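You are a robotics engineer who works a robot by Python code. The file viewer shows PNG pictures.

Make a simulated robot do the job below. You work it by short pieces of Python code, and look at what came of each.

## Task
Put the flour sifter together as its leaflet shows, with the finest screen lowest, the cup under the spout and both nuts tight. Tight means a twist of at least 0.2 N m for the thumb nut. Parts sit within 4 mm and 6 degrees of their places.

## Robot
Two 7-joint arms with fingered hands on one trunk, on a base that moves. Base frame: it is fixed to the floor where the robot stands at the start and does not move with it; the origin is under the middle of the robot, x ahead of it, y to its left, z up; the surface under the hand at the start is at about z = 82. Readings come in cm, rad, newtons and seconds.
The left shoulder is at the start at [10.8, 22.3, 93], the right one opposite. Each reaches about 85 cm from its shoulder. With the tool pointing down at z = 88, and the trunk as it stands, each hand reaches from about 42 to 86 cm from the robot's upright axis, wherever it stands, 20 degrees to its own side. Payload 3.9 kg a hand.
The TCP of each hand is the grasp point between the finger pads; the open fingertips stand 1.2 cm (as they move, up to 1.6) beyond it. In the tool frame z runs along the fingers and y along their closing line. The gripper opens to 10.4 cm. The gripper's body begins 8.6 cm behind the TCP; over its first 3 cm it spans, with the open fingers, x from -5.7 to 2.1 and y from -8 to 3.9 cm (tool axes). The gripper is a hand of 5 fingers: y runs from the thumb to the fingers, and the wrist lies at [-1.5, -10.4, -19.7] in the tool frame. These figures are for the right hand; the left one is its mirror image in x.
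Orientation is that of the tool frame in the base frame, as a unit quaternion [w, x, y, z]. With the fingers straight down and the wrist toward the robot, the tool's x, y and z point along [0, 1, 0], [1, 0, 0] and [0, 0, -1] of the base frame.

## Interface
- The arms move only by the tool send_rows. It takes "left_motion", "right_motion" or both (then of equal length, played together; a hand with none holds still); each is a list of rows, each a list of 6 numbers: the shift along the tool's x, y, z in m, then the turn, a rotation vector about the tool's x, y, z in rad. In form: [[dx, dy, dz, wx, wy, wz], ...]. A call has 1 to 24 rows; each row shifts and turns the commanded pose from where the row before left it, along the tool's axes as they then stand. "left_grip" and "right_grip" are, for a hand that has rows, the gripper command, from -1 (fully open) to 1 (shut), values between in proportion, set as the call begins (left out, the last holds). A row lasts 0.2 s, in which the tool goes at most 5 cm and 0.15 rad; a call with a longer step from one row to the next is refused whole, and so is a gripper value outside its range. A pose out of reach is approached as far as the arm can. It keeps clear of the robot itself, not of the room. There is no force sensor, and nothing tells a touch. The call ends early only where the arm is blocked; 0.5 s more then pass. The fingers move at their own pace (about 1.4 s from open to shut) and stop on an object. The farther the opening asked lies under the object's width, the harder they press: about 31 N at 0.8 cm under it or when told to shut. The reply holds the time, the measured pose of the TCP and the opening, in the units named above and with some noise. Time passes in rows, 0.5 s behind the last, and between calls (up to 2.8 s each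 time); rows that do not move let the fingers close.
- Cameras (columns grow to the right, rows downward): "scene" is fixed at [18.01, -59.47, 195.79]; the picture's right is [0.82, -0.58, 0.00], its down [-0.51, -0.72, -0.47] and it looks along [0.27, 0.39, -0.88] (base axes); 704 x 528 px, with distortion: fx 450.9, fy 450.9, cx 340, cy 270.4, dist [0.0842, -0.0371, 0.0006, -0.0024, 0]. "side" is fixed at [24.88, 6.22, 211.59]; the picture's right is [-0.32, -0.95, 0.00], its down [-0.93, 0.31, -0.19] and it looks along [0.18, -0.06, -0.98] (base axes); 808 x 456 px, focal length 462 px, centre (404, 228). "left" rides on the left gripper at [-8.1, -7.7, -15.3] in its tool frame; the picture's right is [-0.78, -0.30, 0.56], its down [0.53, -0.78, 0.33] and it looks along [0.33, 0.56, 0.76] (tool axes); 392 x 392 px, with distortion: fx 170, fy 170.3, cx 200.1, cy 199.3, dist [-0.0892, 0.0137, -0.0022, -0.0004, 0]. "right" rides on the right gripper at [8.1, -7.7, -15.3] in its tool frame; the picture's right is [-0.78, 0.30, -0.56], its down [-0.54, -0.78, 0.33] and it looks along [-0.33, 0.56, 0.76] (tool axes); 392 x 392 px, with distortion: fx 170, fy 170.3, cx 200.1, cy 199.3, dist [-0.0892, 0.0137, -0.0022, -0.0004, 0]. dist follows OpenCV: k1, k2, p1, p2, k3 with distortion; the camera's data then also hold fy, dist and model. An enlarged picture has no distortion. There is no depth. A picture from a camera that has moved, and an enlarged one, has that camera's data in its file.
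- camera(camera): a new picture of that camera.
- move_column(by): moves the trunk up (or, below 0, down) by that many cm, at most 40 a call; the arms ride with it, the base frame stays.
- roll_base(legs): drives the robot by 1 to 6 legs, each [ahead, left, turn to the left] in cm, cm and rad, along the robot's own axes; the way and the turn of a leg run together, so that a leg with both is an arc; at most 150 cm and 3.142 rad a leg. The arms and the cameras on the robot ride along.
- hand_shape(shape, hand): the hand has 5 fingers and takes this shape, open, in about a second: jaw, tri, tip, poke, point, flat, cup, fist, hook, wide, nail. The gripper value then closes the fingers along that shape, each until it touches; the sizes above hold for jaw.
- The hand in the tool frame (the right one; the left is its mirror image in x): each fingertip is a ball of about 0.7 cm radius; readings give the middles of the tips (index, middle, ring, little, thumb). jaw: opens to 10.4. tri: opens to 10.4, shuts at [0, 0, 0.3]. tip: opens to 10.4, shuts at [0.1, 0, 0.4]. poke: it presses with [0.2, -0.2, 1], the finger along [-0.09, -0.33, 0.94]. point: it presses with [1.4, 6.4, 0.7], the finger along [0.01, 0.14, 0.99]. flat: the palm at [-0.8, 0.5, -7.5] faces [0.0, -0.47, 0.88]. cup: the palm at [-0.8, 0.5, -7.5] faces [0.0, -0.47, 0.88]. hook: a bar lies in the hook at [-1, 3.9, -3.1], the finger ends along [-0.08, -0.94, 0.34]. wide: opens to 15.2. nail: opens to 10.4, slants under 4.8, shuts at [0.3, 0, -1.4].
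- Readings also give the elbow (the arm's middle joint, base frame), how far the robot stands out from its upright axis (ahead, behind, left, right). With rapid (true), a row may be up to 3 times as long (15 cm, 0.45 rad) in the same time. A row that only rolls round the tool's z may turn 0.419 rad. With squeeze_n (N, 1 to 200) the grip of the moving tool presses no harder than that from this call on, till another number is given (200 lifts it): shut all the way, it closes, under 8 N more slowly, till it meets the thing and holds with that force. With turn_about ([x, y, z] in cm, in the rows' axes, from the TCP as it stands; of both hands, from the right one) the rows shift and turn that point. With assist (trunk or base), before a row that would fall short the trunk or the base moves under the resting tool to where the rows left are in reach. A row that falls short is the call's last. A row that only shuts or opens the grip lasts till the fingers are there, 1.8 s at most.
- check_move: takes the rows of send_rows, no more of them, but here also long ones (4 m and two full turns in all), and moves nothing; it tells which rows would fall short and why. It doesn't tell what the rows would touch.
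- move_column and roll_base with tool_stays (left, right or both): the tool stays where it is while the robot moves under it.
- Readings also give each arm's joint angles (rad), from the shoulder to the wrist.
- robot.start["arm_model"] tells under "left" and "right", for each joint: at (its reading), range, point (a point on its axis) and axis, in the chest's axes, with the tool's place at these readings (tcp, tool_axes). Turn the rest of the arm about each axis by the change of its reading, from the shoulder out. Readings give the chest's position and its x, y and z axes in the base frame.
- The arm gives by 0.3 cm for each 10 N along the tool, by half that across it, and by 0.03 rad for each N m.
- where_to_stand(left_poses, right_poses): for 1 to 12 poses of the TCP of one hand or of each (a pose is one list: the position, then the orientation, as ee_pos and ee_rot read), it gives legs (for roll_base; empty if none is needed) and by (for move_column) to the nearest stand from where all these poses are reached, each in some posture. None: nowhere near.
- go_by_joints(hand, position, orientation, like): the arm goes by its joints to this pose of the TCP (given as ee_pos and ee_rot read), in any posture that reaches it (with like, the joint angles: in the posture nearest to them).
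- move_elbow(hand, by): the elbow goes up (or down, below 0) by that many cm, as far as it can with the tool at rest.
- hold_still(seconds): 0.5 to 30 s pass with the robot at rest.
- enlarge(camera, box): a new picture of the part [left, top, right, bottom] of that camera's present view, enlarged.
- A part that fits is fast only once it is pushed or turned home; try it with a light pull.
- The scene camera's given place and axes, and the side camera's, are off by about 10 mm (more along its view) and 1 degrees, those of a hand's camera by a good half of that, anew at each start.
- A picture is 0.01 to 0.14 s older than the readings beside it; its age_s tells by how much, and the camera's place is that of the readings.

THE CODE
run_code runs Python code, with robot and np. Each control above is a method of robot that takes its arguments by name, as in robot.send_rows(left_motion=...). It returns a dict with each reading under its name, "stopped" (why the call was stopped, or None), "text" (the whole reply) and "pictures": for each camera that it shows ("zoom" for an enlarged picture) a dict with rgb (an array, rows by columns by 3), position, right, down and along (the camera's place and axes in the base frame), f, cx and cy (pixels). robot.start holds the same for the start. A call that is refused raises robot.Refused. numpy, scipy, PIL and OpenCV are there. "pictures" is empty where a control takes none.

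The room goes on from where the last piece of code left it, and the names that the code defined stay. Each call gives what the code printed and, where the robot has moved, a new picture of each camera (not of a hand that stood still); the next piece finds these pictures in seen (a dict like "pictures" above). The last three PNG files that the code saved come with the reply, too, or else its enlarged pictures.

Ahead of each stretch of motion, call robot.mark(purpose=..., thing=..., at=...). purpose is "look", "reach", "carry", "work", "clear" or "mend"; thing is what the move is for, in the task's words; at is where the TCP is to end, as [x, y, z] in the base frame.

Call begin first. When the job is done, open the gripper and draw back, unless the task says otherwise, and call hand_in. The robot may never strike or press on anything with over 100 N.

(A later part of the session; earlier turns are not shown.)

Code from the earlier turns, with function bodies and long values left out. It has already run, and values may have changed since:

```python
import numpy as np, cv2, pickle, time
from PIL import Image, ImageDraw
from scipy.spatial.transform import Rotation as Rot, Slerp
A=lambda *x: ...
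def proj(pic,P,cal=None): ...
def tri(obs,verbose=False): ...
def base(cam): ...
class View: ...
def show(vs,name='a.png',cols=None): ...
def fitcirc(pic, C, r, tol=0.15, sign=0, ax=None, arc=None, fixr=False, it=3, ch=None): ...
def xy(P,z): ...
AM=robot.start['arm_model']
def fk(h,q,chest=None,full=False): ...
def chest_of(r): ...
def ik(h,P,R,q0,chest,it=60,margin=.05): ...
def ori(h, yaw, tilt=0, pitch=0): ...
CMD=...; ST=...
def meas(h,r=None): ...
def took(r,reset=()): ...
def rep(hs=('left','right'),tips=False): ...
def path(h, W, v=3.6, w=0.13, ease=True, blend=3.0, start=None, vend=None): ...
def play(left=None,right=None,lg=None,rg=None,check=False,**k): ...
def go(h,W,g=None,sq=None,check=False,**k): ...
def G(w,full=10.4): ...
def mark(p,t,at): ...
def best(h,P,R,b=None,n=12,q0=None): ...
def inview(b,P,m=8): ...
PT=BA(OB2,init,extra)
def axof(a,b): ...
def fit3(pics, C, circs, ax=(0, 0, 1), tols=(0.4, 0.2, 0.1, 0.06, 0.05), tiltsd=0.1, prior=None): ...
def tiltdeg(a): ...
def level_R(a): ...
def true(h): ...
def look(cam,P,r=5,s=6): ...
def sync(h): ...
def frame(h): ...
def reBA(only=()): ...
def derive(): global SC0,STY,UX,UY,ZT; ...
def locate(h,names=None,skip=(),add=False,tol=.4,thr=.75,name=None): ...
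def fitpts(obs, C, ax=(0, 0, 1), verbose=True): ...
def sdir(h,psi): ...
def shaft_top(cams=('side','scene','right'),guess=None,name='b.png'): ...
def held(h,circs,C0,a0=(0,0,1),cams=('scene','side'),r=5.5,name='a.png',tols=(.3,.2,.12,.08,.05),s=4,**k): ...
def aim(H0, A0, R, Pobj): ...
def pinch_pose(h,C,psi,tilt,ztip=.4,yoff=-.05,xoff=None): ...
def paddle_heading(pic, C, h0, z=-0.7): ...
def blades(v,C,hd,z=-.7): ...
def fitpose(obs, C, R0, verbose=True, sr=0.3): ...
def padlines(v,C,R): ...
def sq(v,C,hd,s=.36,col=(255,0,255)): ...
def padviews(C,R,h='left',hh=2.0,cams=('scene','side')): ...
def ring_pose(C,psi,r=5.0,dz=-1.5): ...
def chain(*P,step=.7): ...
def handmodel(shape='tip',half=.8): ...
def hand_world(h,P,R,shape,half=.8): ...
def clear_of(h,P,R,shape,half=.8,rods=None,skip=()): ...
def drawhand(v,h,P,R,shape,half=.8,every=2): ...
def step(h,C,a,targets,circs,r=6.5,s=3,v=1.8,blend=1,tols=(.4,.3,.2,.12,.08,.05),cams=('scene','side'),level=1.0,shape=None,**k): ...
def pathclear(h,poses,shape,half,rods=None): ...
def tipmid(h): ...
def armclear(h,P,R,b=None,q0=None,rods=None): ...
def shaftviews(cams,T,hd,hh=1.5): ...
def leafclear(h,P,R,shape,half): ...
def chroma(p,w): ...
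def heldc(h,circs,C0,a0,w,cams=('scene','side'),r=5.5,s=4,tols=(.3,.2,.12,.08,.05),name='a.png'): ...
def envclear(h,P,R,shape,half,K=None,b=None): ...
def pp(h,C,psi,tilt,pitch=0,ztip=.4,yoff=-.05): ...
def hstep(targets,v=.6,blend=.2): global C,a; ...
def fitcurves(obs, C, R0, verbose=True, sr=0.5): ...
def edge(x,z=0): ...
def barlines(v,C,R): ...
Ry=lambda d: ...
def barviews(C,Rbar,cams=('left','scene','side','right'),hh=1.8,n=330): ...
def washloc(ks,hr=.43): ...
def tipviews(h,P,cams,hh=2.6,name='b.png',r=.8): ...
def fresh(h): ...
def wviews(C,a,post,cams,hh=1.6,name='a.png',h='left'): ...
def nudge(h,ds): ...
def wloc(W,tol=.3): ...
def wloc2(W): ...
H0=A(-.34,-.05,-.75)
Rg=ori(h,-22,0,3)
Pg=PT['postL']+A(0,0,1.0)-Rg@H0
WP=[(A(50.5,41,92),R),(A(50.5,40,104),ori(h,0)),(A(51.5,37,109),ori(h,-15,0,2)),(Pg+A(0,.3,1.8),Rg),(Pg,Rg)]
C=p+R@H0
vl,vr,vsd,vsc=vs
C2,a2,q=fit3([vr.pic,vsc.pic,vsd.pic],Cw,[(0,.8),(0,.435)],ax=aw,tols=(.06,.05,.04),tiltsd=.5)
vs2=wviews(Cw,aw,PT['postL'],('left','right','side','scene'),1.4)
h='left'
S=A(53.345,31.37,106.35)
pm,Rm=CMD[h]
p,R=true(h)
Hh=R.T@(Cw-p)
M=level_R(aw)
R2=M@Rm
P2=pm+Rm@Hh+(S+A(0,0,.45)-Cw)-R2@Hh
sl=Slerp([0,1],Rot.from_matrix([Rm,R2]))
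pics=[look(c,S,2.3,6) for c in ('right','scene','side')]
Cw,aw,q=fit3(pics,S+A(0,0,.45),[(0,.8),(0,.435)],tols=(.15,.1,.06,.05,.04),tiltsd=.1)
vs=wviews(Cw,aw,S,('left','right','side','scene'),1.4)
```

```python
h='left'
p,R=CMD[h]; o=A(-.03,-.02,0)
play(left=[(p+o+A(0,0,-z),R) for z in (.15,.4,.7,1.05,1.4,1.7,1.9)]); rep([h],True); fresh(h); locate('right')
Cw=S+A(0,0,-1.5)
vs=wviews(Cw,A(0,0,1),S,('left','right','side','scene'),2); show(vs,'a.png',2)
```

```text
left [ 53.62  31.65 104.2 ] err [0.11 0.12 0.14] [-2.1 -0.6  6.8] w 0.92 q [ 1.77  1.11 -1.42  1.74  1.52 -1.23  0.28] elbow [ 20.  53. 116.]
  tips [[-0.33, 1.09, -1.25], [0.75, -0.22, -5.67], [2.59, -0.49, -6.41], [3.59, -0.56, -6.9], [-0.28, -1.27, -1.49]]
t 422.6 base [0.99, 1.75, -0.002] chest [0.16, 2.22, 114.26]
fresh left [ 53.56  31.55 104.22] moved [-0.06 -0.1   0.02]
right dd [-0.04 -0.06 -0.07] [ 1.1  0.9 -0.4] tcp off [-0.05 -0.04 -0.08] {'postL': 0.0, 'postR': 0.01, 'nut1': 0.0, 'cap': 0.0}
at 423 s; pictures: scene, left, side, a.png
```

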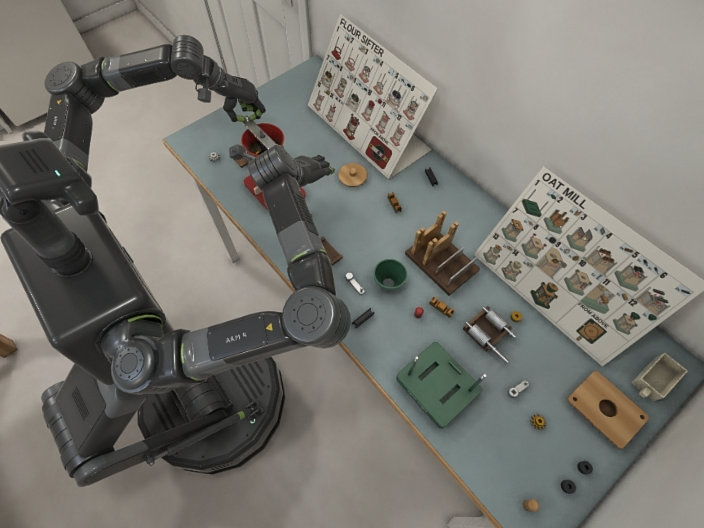

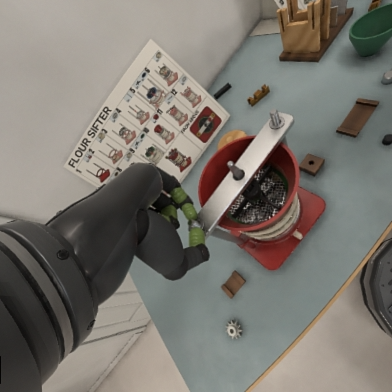

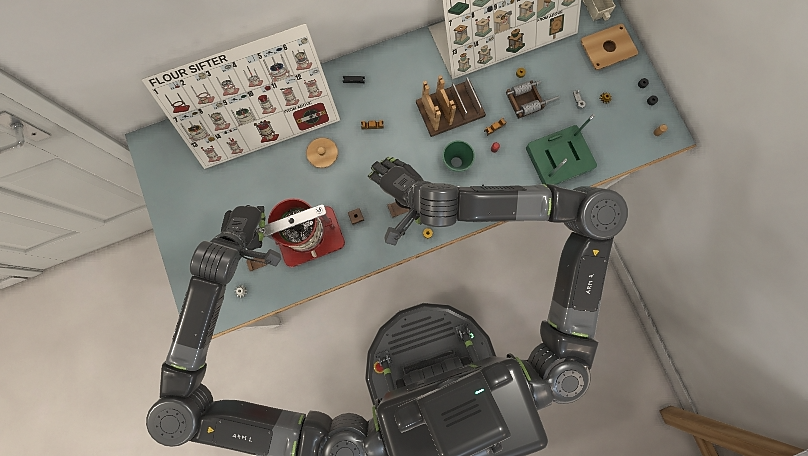

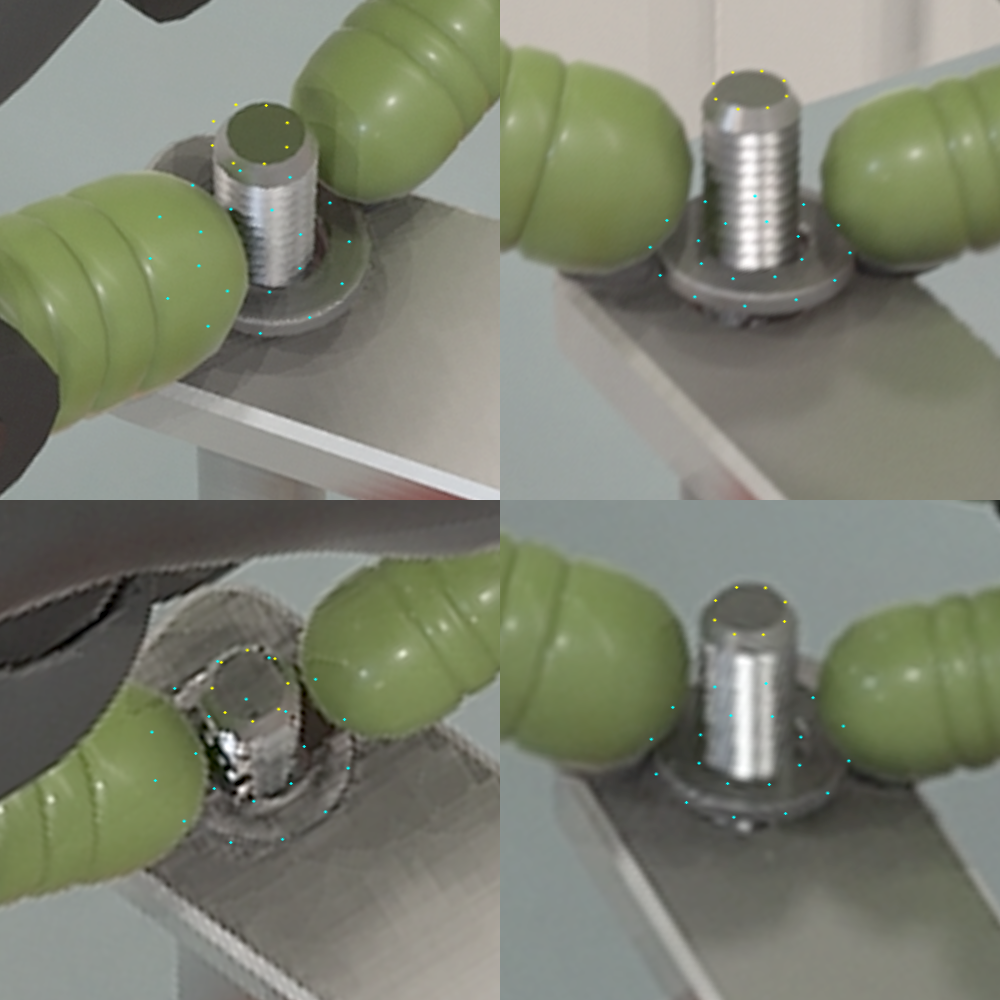

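```python
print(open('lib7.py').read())
for h in('left','right'):
    q=A(ST['r'][h+'_joint angles']); P,T,pts,axs=fk(h,q,None,True)
    print(h,'ranges',np.round(A(AM[h]['range']),2).tolist())
    print(' q7 axis in tool',T.T@axs[6],'pt',T.T@(pts[6]-P),' q6 pt',T.T@(pts[5]-P),' q5 pt',T.T@(pts[4]-P))
    print(' pts',np.round(pts,1).tolist())
vs=[View(look(c,PT[k],3,6),PT[k]-A(0,0,.7),2.2,400,'cam',1.4) for k in('nut1','nut2') for c in ('right','side','scene') if inview(base(c),PT[k])]
show(vs,'a.png',3)
```

```text
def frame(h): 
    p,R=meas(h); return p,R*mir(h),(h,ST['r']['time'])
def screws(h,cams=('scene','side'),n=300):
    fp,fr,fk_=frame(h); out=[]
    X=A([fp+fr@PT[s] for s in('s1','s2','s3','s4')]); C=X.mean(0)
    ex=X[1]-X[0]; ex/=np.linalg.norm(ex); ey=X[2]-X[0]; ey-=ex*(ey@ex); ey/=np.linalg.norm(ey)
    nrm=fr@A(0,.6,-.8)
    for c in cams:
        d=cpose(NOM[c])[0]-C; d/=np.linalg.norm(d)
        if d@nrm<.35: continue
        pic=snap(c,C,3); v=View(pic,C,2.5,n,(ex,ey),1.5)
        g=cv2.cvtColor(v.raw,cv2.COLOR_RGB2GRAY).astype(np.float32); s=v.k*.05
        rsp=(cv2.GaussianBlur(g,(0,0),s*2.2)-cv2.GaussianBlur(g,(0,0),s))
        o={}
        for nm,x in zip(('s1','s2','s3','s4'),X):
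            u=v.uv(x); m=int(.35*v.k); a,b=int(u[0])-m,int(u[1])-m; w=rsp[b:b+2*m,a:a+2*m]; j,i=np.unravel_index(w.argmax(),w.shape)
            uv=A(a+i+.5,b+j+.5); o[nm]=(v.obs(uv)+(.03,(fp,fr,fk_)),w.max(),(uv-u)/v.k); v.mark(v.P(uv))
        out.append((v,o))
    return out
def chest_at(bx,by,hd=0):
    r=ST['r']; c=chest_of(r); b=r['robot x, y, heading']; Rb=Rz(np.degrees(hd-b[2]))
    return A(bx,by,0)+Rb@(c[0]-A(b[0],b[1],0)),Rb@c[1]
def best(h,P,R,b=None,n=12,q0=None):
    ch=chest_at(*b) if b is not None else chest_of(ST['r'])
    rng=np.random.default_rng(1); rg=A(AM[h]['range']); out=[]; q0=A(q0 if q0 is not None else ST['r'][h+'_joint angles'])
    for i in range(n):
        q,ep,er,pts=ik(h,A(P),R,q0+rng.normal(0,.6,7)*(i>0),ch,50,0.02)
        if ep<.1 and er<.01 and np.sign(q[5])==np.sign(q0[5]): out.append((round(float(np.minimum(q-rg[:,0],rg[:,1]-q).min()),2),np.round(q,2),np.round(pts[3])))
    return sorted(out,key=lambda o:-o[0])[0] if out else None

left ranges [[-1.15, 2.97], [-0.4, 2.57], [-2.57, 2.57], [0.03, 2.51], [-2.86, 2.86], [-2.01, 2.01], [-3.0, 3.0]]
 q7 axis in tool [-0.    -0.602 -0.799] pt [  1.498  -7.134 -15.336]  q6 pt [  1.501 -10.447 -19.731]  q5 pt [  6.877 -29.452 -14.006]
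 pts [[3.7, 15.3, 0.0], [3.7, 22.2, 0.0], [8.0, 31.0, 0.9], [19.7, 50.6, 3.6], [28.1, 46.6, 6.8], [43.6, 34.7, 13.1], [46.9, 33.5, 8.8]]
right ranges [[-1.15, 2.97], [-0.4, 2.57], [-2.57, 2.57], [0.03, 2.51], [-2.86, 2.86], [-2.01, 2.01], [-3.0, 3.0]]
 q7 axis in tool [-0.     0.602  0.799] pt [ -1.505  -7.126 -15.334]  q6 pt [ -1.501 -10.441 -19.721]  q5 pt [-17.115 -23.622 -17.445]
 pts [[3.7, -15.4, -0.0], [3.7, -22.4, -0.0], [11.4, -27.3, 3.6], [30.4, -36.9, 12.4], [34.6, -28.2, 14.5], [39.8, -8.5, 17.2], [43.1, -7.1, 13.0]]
at 423 s; pictures: a.png
```

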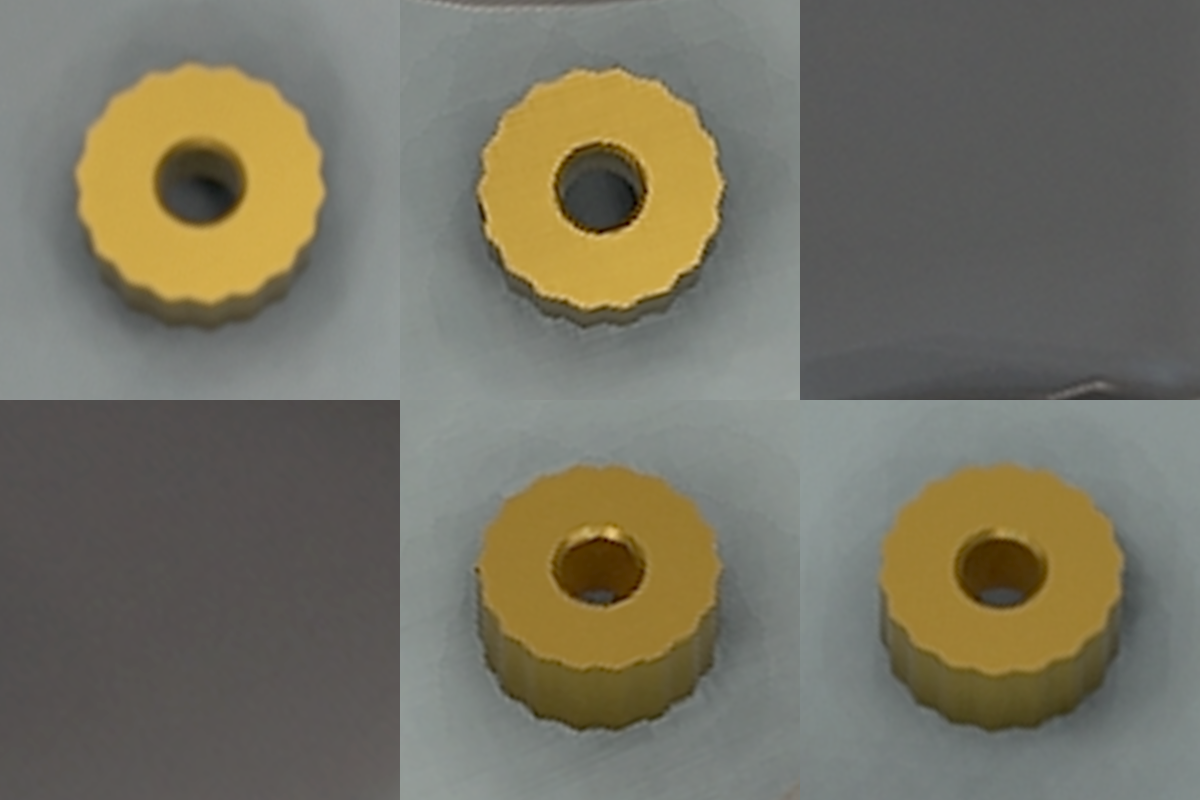

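```python
def sweep(h,C,q0,y0,ch,pitch=0,tilt=0,stepd=10,lim=200,margin=.08):
    out={}
    for sgn in(1,-1):
        q=A(q0).copy()
        for k in range(0,lim//stepd+1):
            y=y0+sgn*k*stepd; P,R=pp(h,C,y,tilt,pitch)
            q2,ep,er,pts=ik(h,P,R,q,ch,80,margin)
            if ep>.1 or er>.01 or (k>0 and np.abs(q2-q).max()>.6): break
            q=q2; out[y]=(q,pts[3])
    return out
ch=chest_of(ST['r'])
for dz in(0,8):
  for h,qs,y0 in(('left',ST['r']['left_joint angles'],-30),('right',ST['r']['right_joint angles'],20),('right',A(2,.52,-1.56,1.8,1.44,-1.267,.92),20)):
    for k in('postL','postR'):
        o=sweep(h,xy(PT[k],106),qs,y0,(ch[0]+A(0,0,dz),ch[1]))
        if o:
            a,b=min(o),max(o); print(dz,h,k,a,b,np.round(o[a][0],2),np.round(o[a][1]),np.round(o[b][0],2),np.round(o[b][1]))
        else: print(dz,h,k,'none')
h='left'; p,R=CMD[h]
for s in(1,-1):
    print(robot.check_move(left_motion=[[0,0,-.02,0,0,0]]+[[0,0,0,0,0,s*np.radians(10)]]*23)['text'])
```

```text
0 left postL -130 130 [ 2.06  0.52 -2.21  0.73  2.68 -1.93 -2.07] [ 31.  39. 125.] [ 2.25  0.29 -2.49  1.07  2.14 -1.93  2.64] [ 31.  33. 131.]
0 left postR -140 120 [ 1.94  0.3  -1.87  0.71  2.52 -1.93 -1.92] [ 34.  32. 123.] [ 2.22 -0.02 -2.47  0.95  2.29 -1.93  2.63] [ 32.  23. 131.]
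0 right postL none
0 right postR -20 50 [ 2.01 -0.3  -1.7   0.98 -1.79  1.6  -1.55] [ 33.  -9. 125.] [ 1.85  0.01 -1.5   1.19 -1.61  1.11 -2.78] [ 36. -19. 121.]
0 right postL none
0 right postR -20 100 [ 2.01 -0.3  -1.7   0.97  1.36 -1.59  1.59] [ 33.  -9. 125.] [ 1.76 -0.2  -1.26  0.59  1.92 -1.44 -0.92] [ 35. -12. 119.]
8 left postL -150 140 [ 1.94  0.44 -2.31  0.72  2.61 -1.93 -2.46] [ 33.  37. 130.] [ 2.04  0.36 -2.32  1.05  2.06 -1.93  2.88] [ 33.  35. 133.]
8 left postR -160 130 [ 1.88  0.19 -2.16  0.67  2.59 -1.93 -2.37] [ 36.  29. 129.] [ 2.01  0.05 -2.3   0.94  2.17 -1.93  2.89] [ 35.  25. 133.]
8 right postL none
8 right postR -20 50 [ 1.86 -0.28 -1.75  1.06 -1.91  1.54 -1.44] [ 34.  -9. 128.] [ 1.75  0.04 -1.61  1.26 -1.7   0.97 -2.71] [ 36. -19. 126.]
8 right postL none
8 right postR -20 110 [ 1.86 -0.28 -1.75  1.06  1.23 -1.54  1.7 ] [ 34.  -9. 128.] [ 1.65 -0.25 -1.33  0.47  1.96 -1.45 -1.21] [ 35. -10. 123.]
left hand would fall short: row 14, 15, 16, 17, 18, 19, 20, 21, 22, 23, 24 (row 14: joint 3, 5, 6 at its end (1 is at the shoulder); short by 0.3 cm and 0.209 rad; another posture of the arm reaches the last pose; with assist the robot looks for a place from which the rows are in reach)
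left fingertips at the last pose, as now bent (base frame): [[53.6, 32.8, 107.5], [53.1, 31.1, 111.9], [51.6, 30.4, 112.7], [50.6, 30.0, 113.2], [54.3, 30.6, 107.7]]
left hand would fall short: row 18, 19, 20, 21, 22, 23, 24 (row 18: joint 3, 6 at its end (1 is at the shoulder); short by 0.2 cm and 0.087 rad; no clear posture reaches the last pose from here; it does with the base 10.0 cm ahead and 0.0 to the left; it does with the tool turned by [0.122, -0.227, 0.0] rad about the base axes; with assist the robot looks for a place from which the rows are in reach)
left fingertips at the last pose, as now bent (base frame): [[52.5, 31.4, 107.6], [54.4, 31.1, 111.9], [55.4, 29.7, 112.6], [56.0, 28.8, 113.0], [54.6, 32.6, 107.7]]
at 423 s; pictures: scene, side
```

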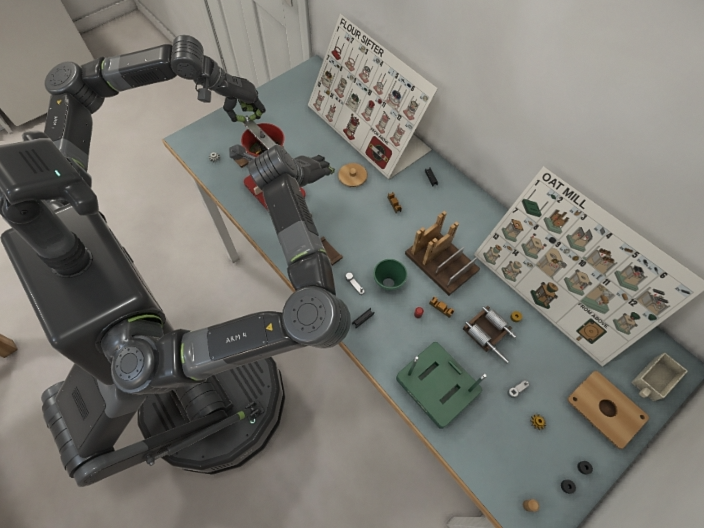

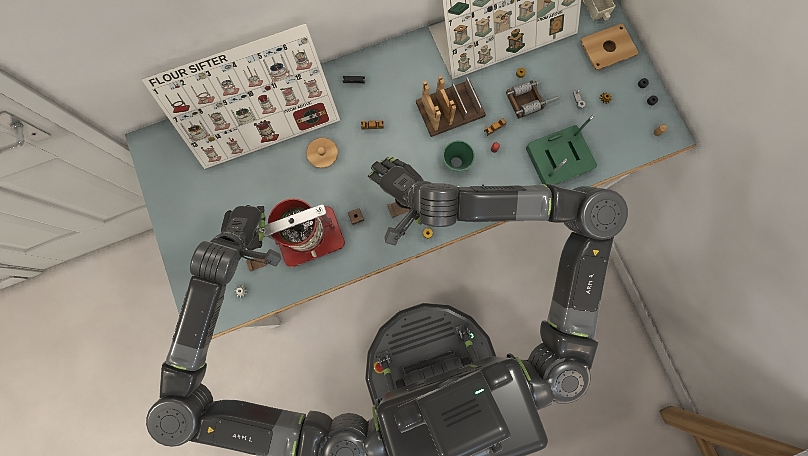

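```python
h='left'
p,R=CMD[h]
CMD['right']=meas('right')
Rr=ori('right',0,0,0); Pr=A(47,-36,109)
WR=path('right',[(Pr,Rr)],v=4.2)
WL=[(p,R)]*2+path(h,[(p+A(0,0,3.2),R),(A(52.5,30,110),ori(h,-25))],v=1.6,blend=1.5)
print(len(WL),len(WR)); print(play(left=WL,right=WR,check=True))
mark('clear','second washer',WL[-1][0])
play(left=WL,right=WR,lg=G(1.9)); rep(tips=False)
vs=[View(look(c,P,2.5,6),P-A(0,0,1.2),1.8,400,'cam',1.4).circ(xy(P,104.62),.8,dots=12) for P in(PT['postL'],PT['postR']) for c in ('left','side','scene')]
show(vs,'a.png',3)
```

```text
9 11
every row is in reach
left fingertips at the last pose, as now bent (base frame): [[53.4, 29.4, 111.5], [52.6, 31.0, 115.9], [53.1, 32.7, 116.6], [53.5, 33.7, 117.1], [51.2, 30.4, 111.7]]
right fingertips at the last pose, as now bent (base frame): [[54.4, -35.4, 109.7], [54.5, -37.1, 109.7], [54.5, -38.8, 110.0], [54.1, -40.4, 112.1], [39.5, -36.2, 109.7]]
left [ 52.58  30.1  110.18] err [0.08 0.1  0.18] [1.7 1.1 6. ] w 1.95 q [ 1.9   1.07 -1.39  1.72  1.6  -1.33  0.25] elbow [ 21.  52. 118.]
right [ 47.02 -36.   109.04] err [0.02 0.   0.04] [1.4 4.2 2.8] w 13.58 q [ 2.13  1.35 -1.62  1.91 -1.67  1.39 -2.58] elbow [ 12. -52. 118.]
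t 425.9 base [0.99, 1.75, -0.002] chest [0.27, 2.13, 113.76]
at 426 s; pictures: scene, right, left, side, a.png
```

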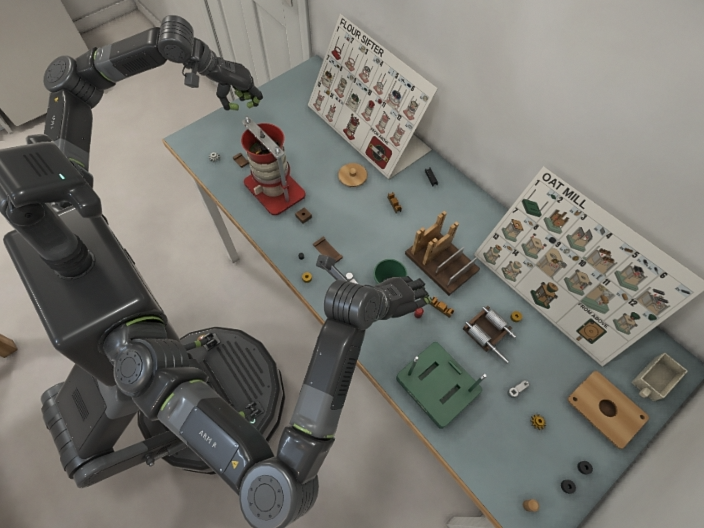

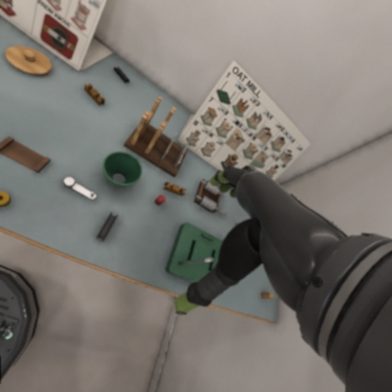

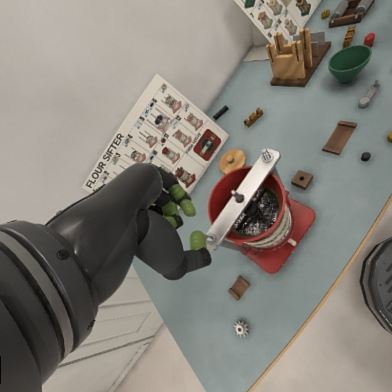

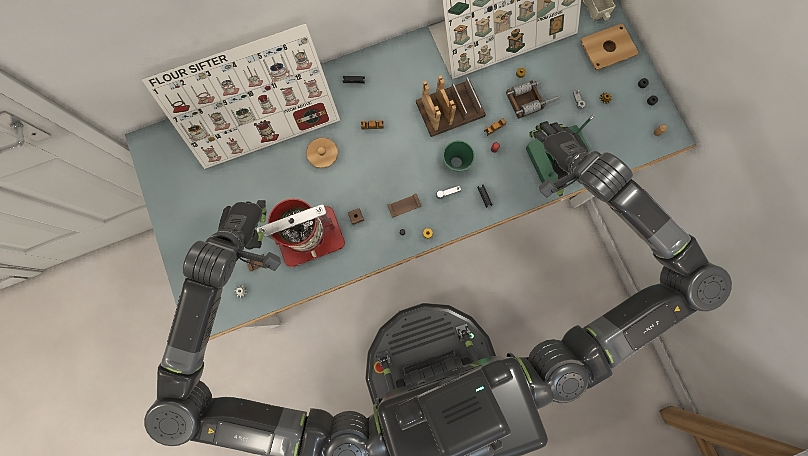

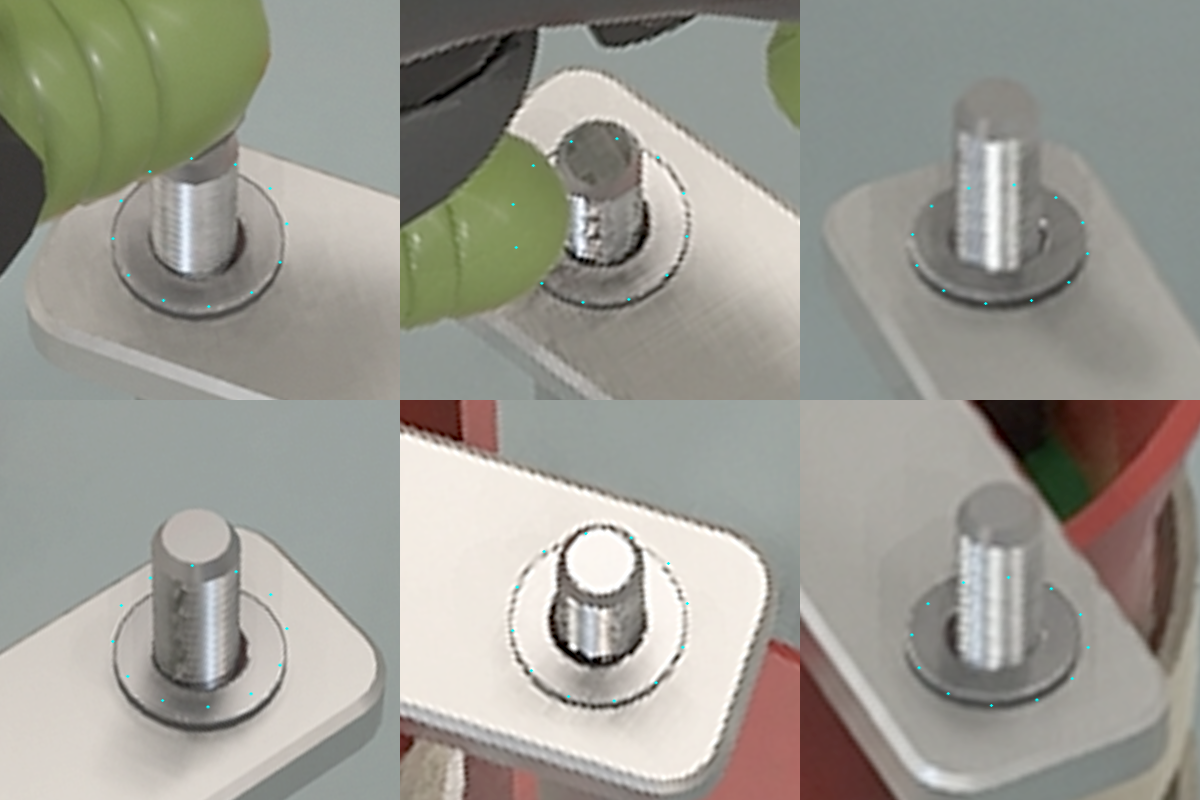

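```python
r=robot.enlarge(camera='left',box=[140,100,232,192])['pictures']['zoom']['rgb']
r2=robot.enlarge(camera='side',box=[165,85,345,175])['pictures']['zoom']['rgb']
r3=robot.enlarge(camera='scene',box=[305,85,425,175])['pictures']['zoom']['rgb']
Image.fromarray(cv2.resize(r,None,fx=2.5,fy=2.5,interpolation=cv2.INTER_CUBIC)).save('a.png')
Image.fromarray(cv2.resize(r2,None,fx=2,fy=2,interpolation=cv2.INTER_CUBIC)).save('b.png')
Image.fromarray(cv2.resize(r3,None,fx=2,fy=2,interpolation=cv2.INTER_CUBIC)).save('c.png')
```

```text
at 426 s; pictures: a.png, b.png, c.png
```

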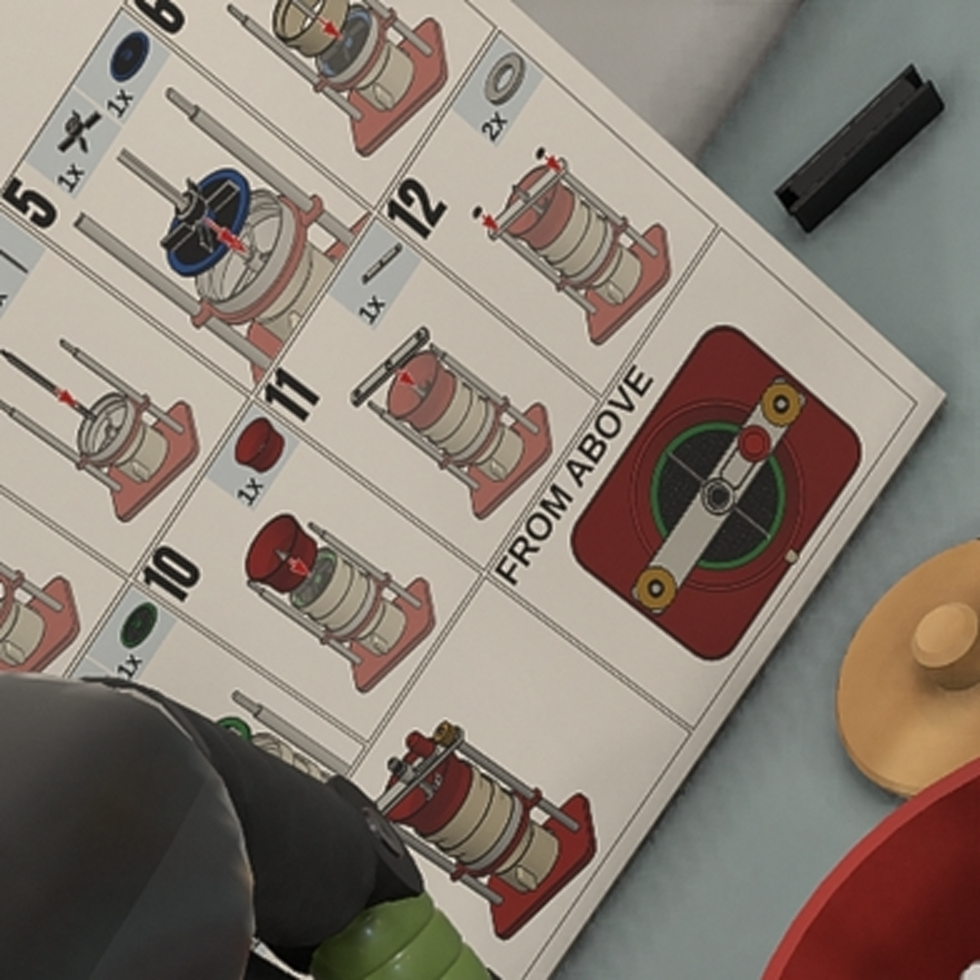

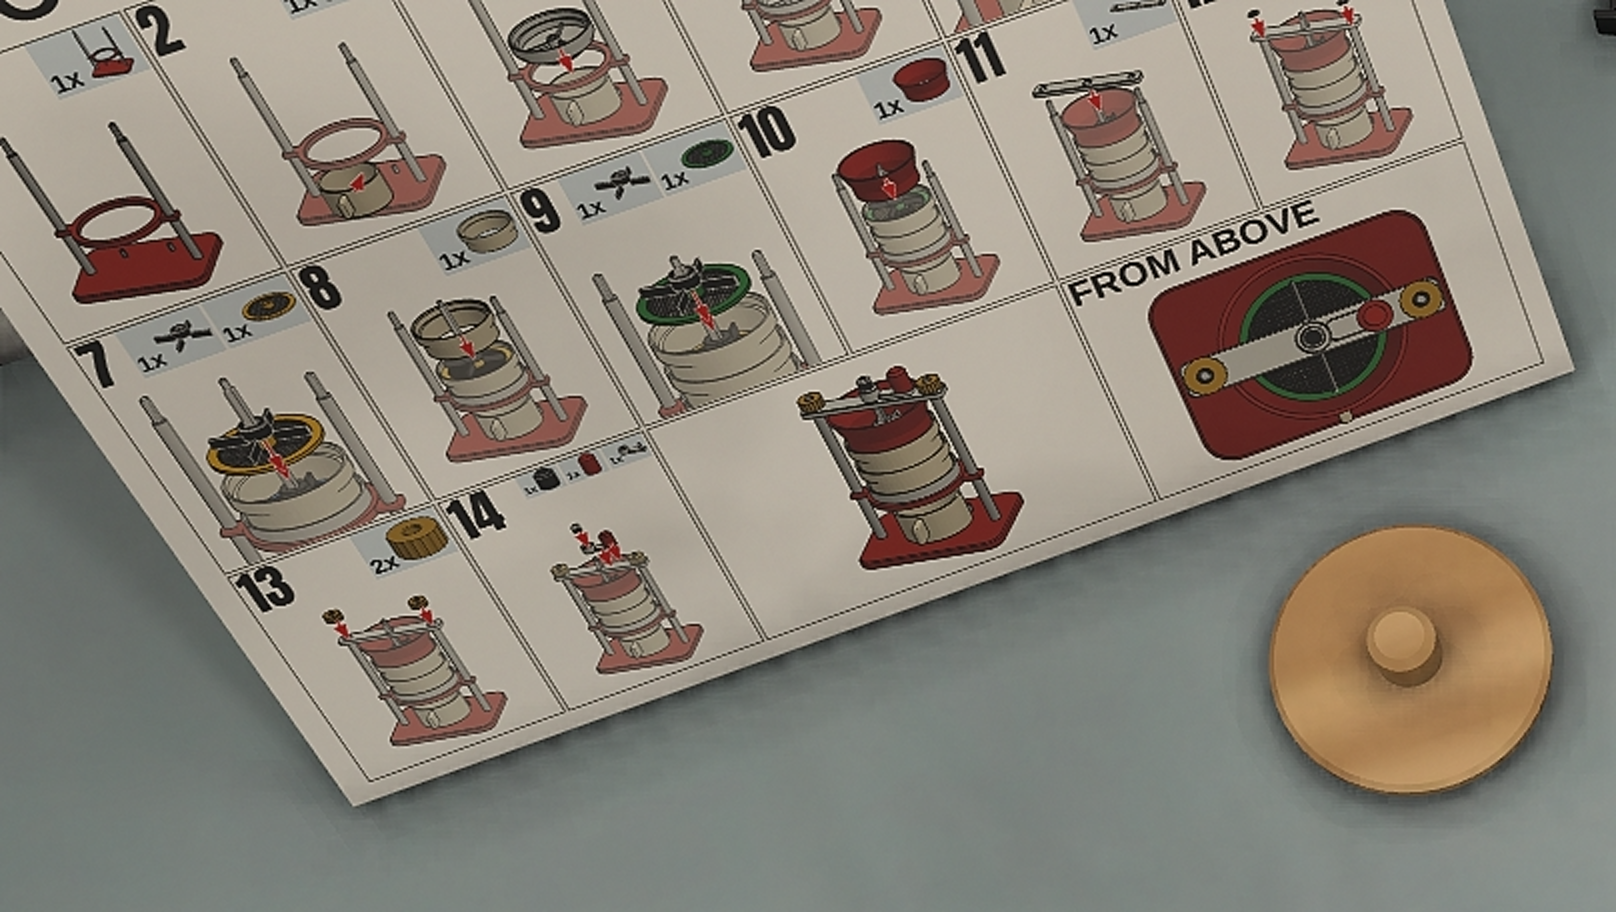

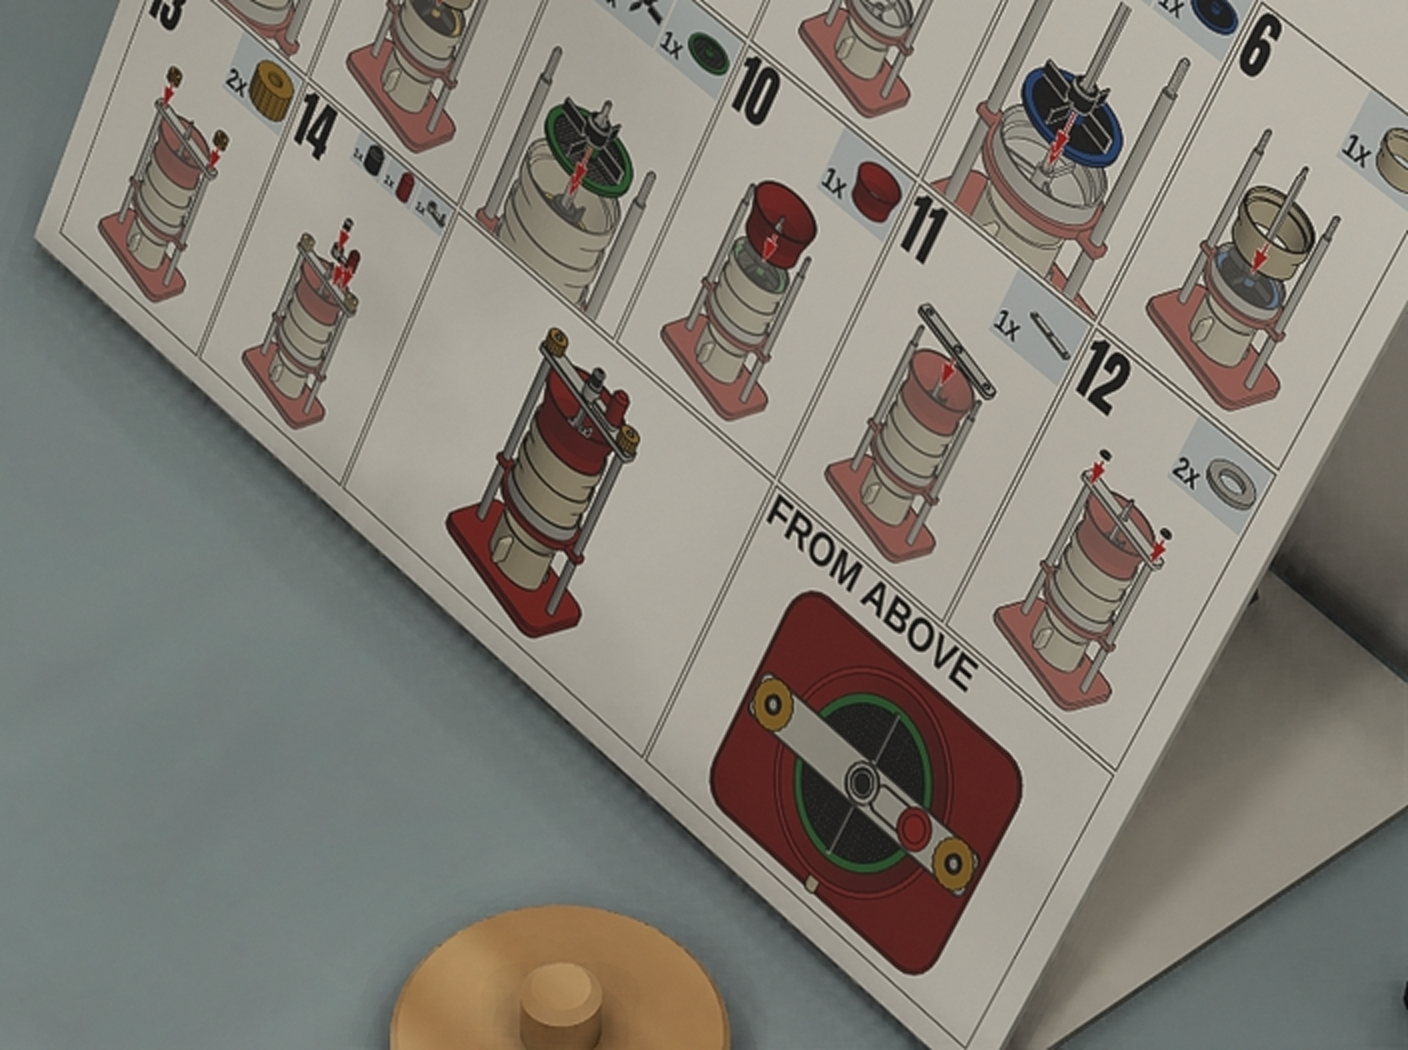

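```python
N=PT['nut1']; print(N)
pics=[look(c,N,3,6) for c in('side','scene')]
ob=[]
for pc in pics:
    c,r,rms,inl=fitcirc(pc,N,.51,.1); print(c,r,inl); ob.append((pc,proj(pc,c)))
    print(fitcirc(pc,N,1.32,.1))
N1=tri(ob,True)
vs=[View(pc,N-A(0,0,.7),2,600,'cam',1.3).circ(N1,1.35,dots=24).circ(N1-A(0,0,1.3),1.35,(255,0,255),dots=24).circ(N1-A(0,0,1.5),1.35,(255,255,0),dots=24) for pc in pics]; show(vs,'a.png')
h='left'
for psi in(-30,-50,-70):
    R=ori(h,psi); P=xy(N,83.2); print(psi,best(h,P,R))
Rn=ori(h,-50)
WP=[(A(46,16,111),ori(h,-35)),(A(43.5,2,104),ori(h,-45)),(A(44,-7,91),Rn),(xy(N,83),Rn)]
print(go(h,WP,check=True))
```

```text
[44.056 -7.611 83.218]
[44.053 -7.617 83.218] 0.5130182608160045 1.0
(array([44.05 , -7.616, 83.218]), np.float64(1.3192706270124492), 0.014109168048918866, 1.0)
[44.058 -7.614 83.218] 0.5156485917701162 1.0
(array([44.058, -7.614, 83.218]), np.float64(1.318737082814978), 0.013454541912825734, 1.0)
tri [44.054 -7.617 83.224] miss [0.002 0.002]
-30 (0.61, array([ 1.34,  0.21, -1.59,  1.81,  0.68, -1.27,  1.18]), array([ 35.,  29., 104.]))
-50 (0.68, array([ 1.35,  0.28, -1.57,  1.78,  0.85, -1.04,  0.76]), array([ 35.,  31., 104.]))
-70 (0.7, array([ 1.46,  0.29, -1.68,  1.69,  1.22, -0.8 ,  0.27]), array([ 35.,  32., 108.]))
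every row is in reach
left fingertips at the last pose, as now bent (base frame): [[45.3, -8.9, 84.4], [44.7, -6.6, 87.8], [45.8, -5.3, 88.6], [46.6, -4.5, 89.3], [43.0, -6.4, 84.6]]
at 426 s; pictures: scene, side, a.png
```

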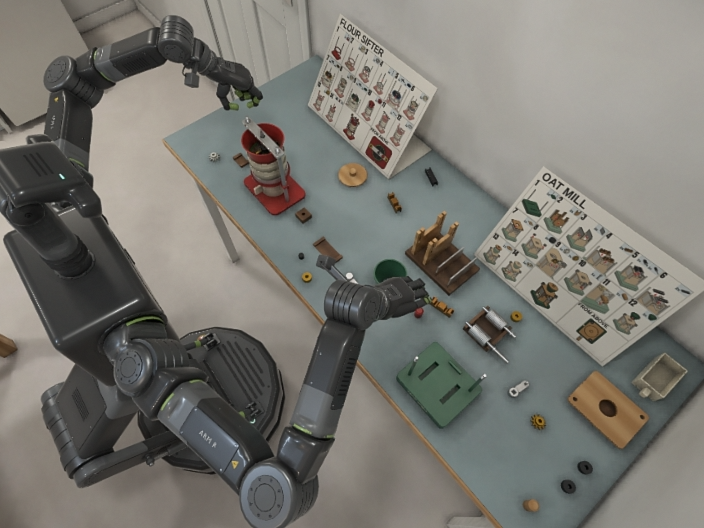

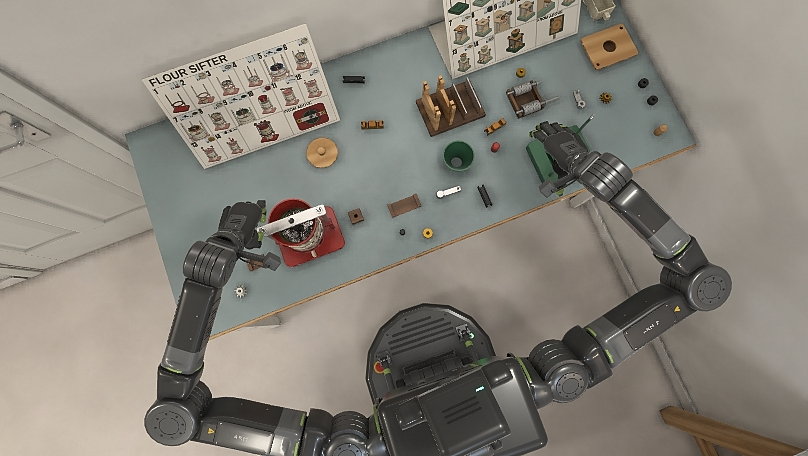

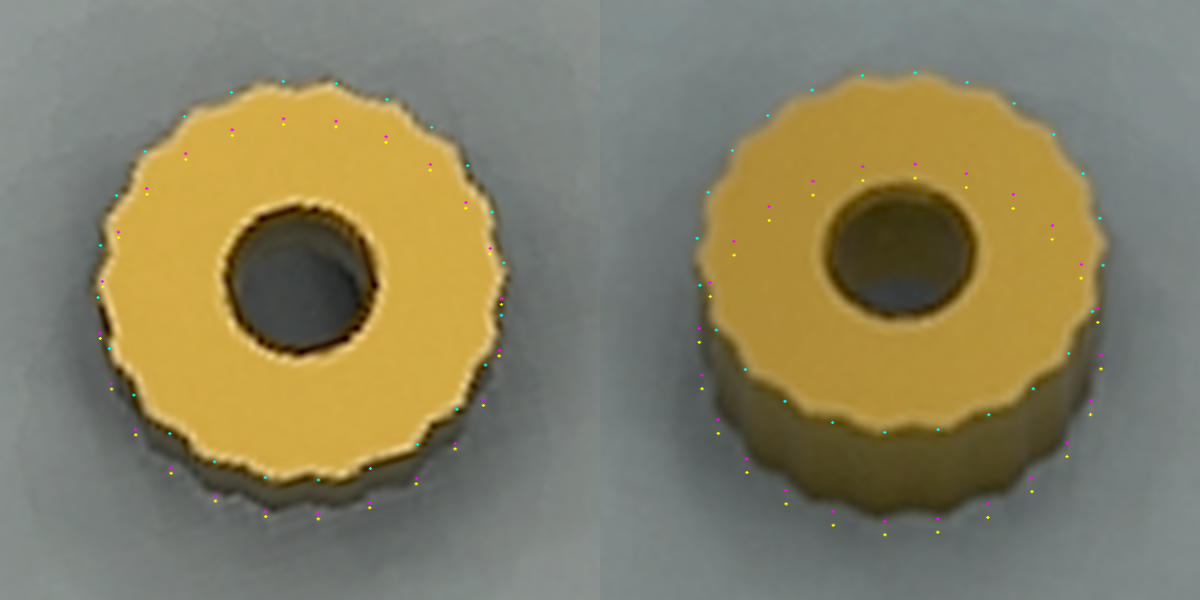

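```python
h='left'; PT['nut1']=N1.copy(); N=N1.copy()
mark('reach','first thumb nut',xy(N,83.4))
took(robot.hand_shape(shape='tri',hand=h),(h,)); rep([h],True)
Rn=ori(h,-50)
Pn=xy(N,85.2)-Rn@A(0,.08,0)
WP=[(A(46,16,111),ori(h,-35)),(A(43.5,2,104),ori(h,-45)),(A(44,-7,91),Rn),(Pn,Rn)]
go(h,WP,g=G(4.0),sq=8,v=3.8); rep([h],True); fresh(h)
good=locate(h,['nut1','cap'])
tipviews(h,N,('left','side','scene'),3.2,'a.png',1.35)
```

```text
left [ 52.57  30.11 110.17] err [0. 0. 0.] [0. 0. 0.] w 9.44 q [ 1.9   1.07 -1.39  1.72  1.6  -1.33  0.25] elbow [ 21.  52. 118.]
  tips [[-0.73, 5.36, 0.35], [0.94, 5.47, 0.45], [2.4, -0.71, -5.51], [3.68, -0.77, -6.23], [-0.13, -5.79, 0.16]]
t 426.8 base [0.99, 1.75, -0.002] chest [0.26, 2.12, 113.76]
left [44.15 -7.37 85.14] err [ 0.15  0.19 -0.06] [ 0.7 -1.9 -0.2] w 4.12 q [ 1.5   0.28 -1.7   1.81  0.92 -0.96  0.86] elbow [ 36.  32. 109.]
  tips [[-0.96, 2.71, 0.36], [0.81, 2.74, 0.41], [2.4, -0.71, -5.51], [3.6, -0.82, -6.22], [0.04, -2.79, 0.34]]
t 431.3 base [0.99, 1.75, -0.002] chest [0.18, 1.86, 114.33]
fresh left [44.06 -7.31 85.  ] moved [-0.09  0.06 -0.14]
left dd [ 0.03 -0.18  0.02] [-1.6 -0.5 -1. ] tcp off [ 0.03 -0.22  0.03] {'nut1': 0.0}
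tips rel [[1.05, -2.6, 1.45], [-1.73, 2.25, 1.46]]
at 431 s; pictures: scene, left, side, a.png
```

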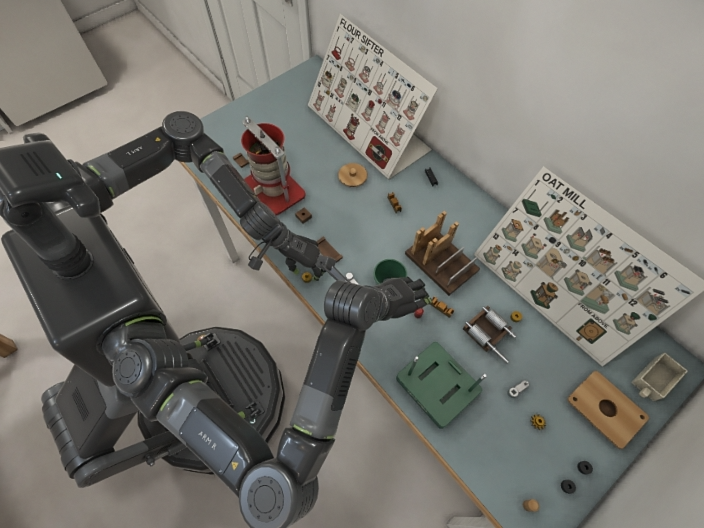

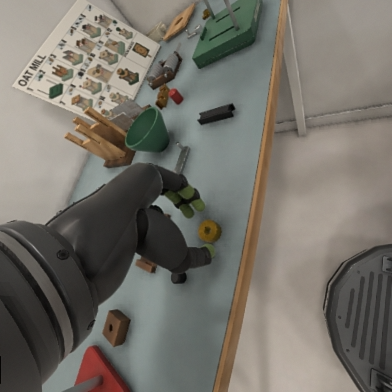

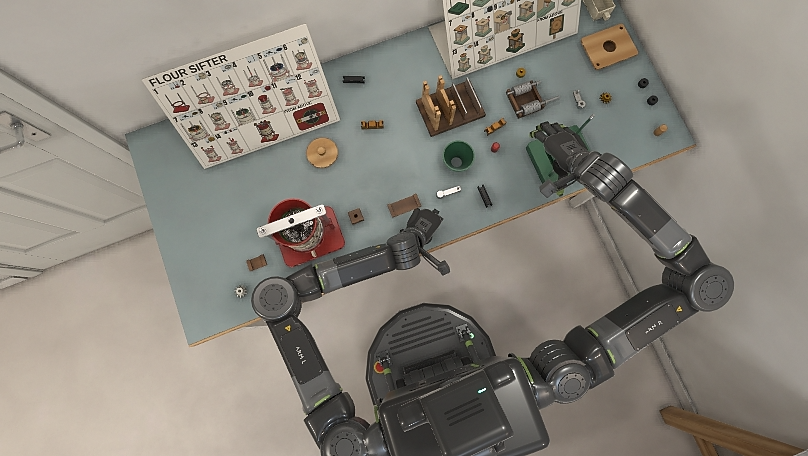

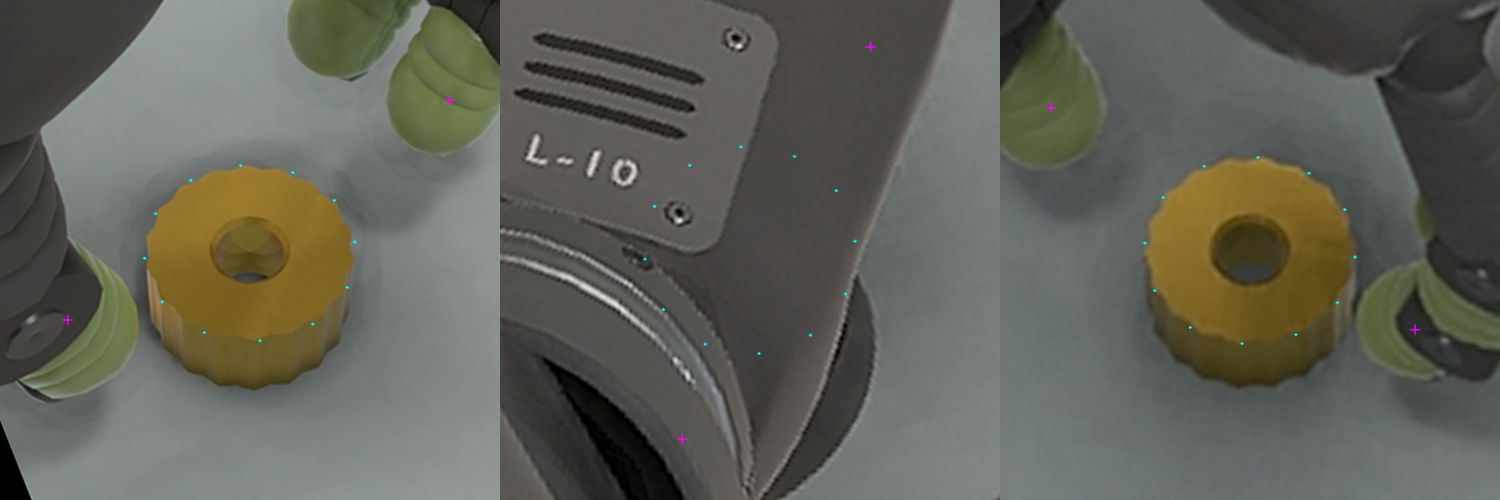

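```python
h='left'
p,R=true(h); T=sync(h); print('nut in tool',R.T@(N-p))
Hn=A(-.04,.12,.12); P=N-Rn@Hn; print(P)
t0=A(ST['r'][h+'_fingertips'])
go(h,[T(P,Rn)],v=.8); rep([h],True); fresh(h); locate(h,['nut1'])
p,R=true(h); print('nut in tool',R.T@(N-p))
tipviews(h,N,('left','scene'),3.2,'a.png',1.35)
```

```text
nut in tool [-0.092  0.039  1.807]
[44.007 -7.499 83.344]
left [43.83 -7.48 83.56] err [-0.14 -0.2   0.25] [-0.9 -2.4 -1.2] w 4.12 q [ 1.47  0.28 -1.72  1.8   0.88 -0.95  0.87] elbow [ 36.  32. 108.]
  tips [[-0.96, 2.71, 0.36], [0.81, 2.74, 0.41], [2.4, -0.71, -5.51], [3.6, -0.82, -6.22], [0.04, -2.79, 0.34]]
t 432.7 base [0.99, 1.75, -0.002] chest [0.18, 1.86, 114.33]
fresh left [43.76 -7.58 83.52] moved [-0.07 -0.1  -0.04]
left NOT LOCATED
nut in tool [0.202 0.224 0.296]
tips rel [[0.71, -2.65, -0.07], [-2.06, 2.2, -0.04]]
at 433 s; pictures: scene, left, side, a.png
```

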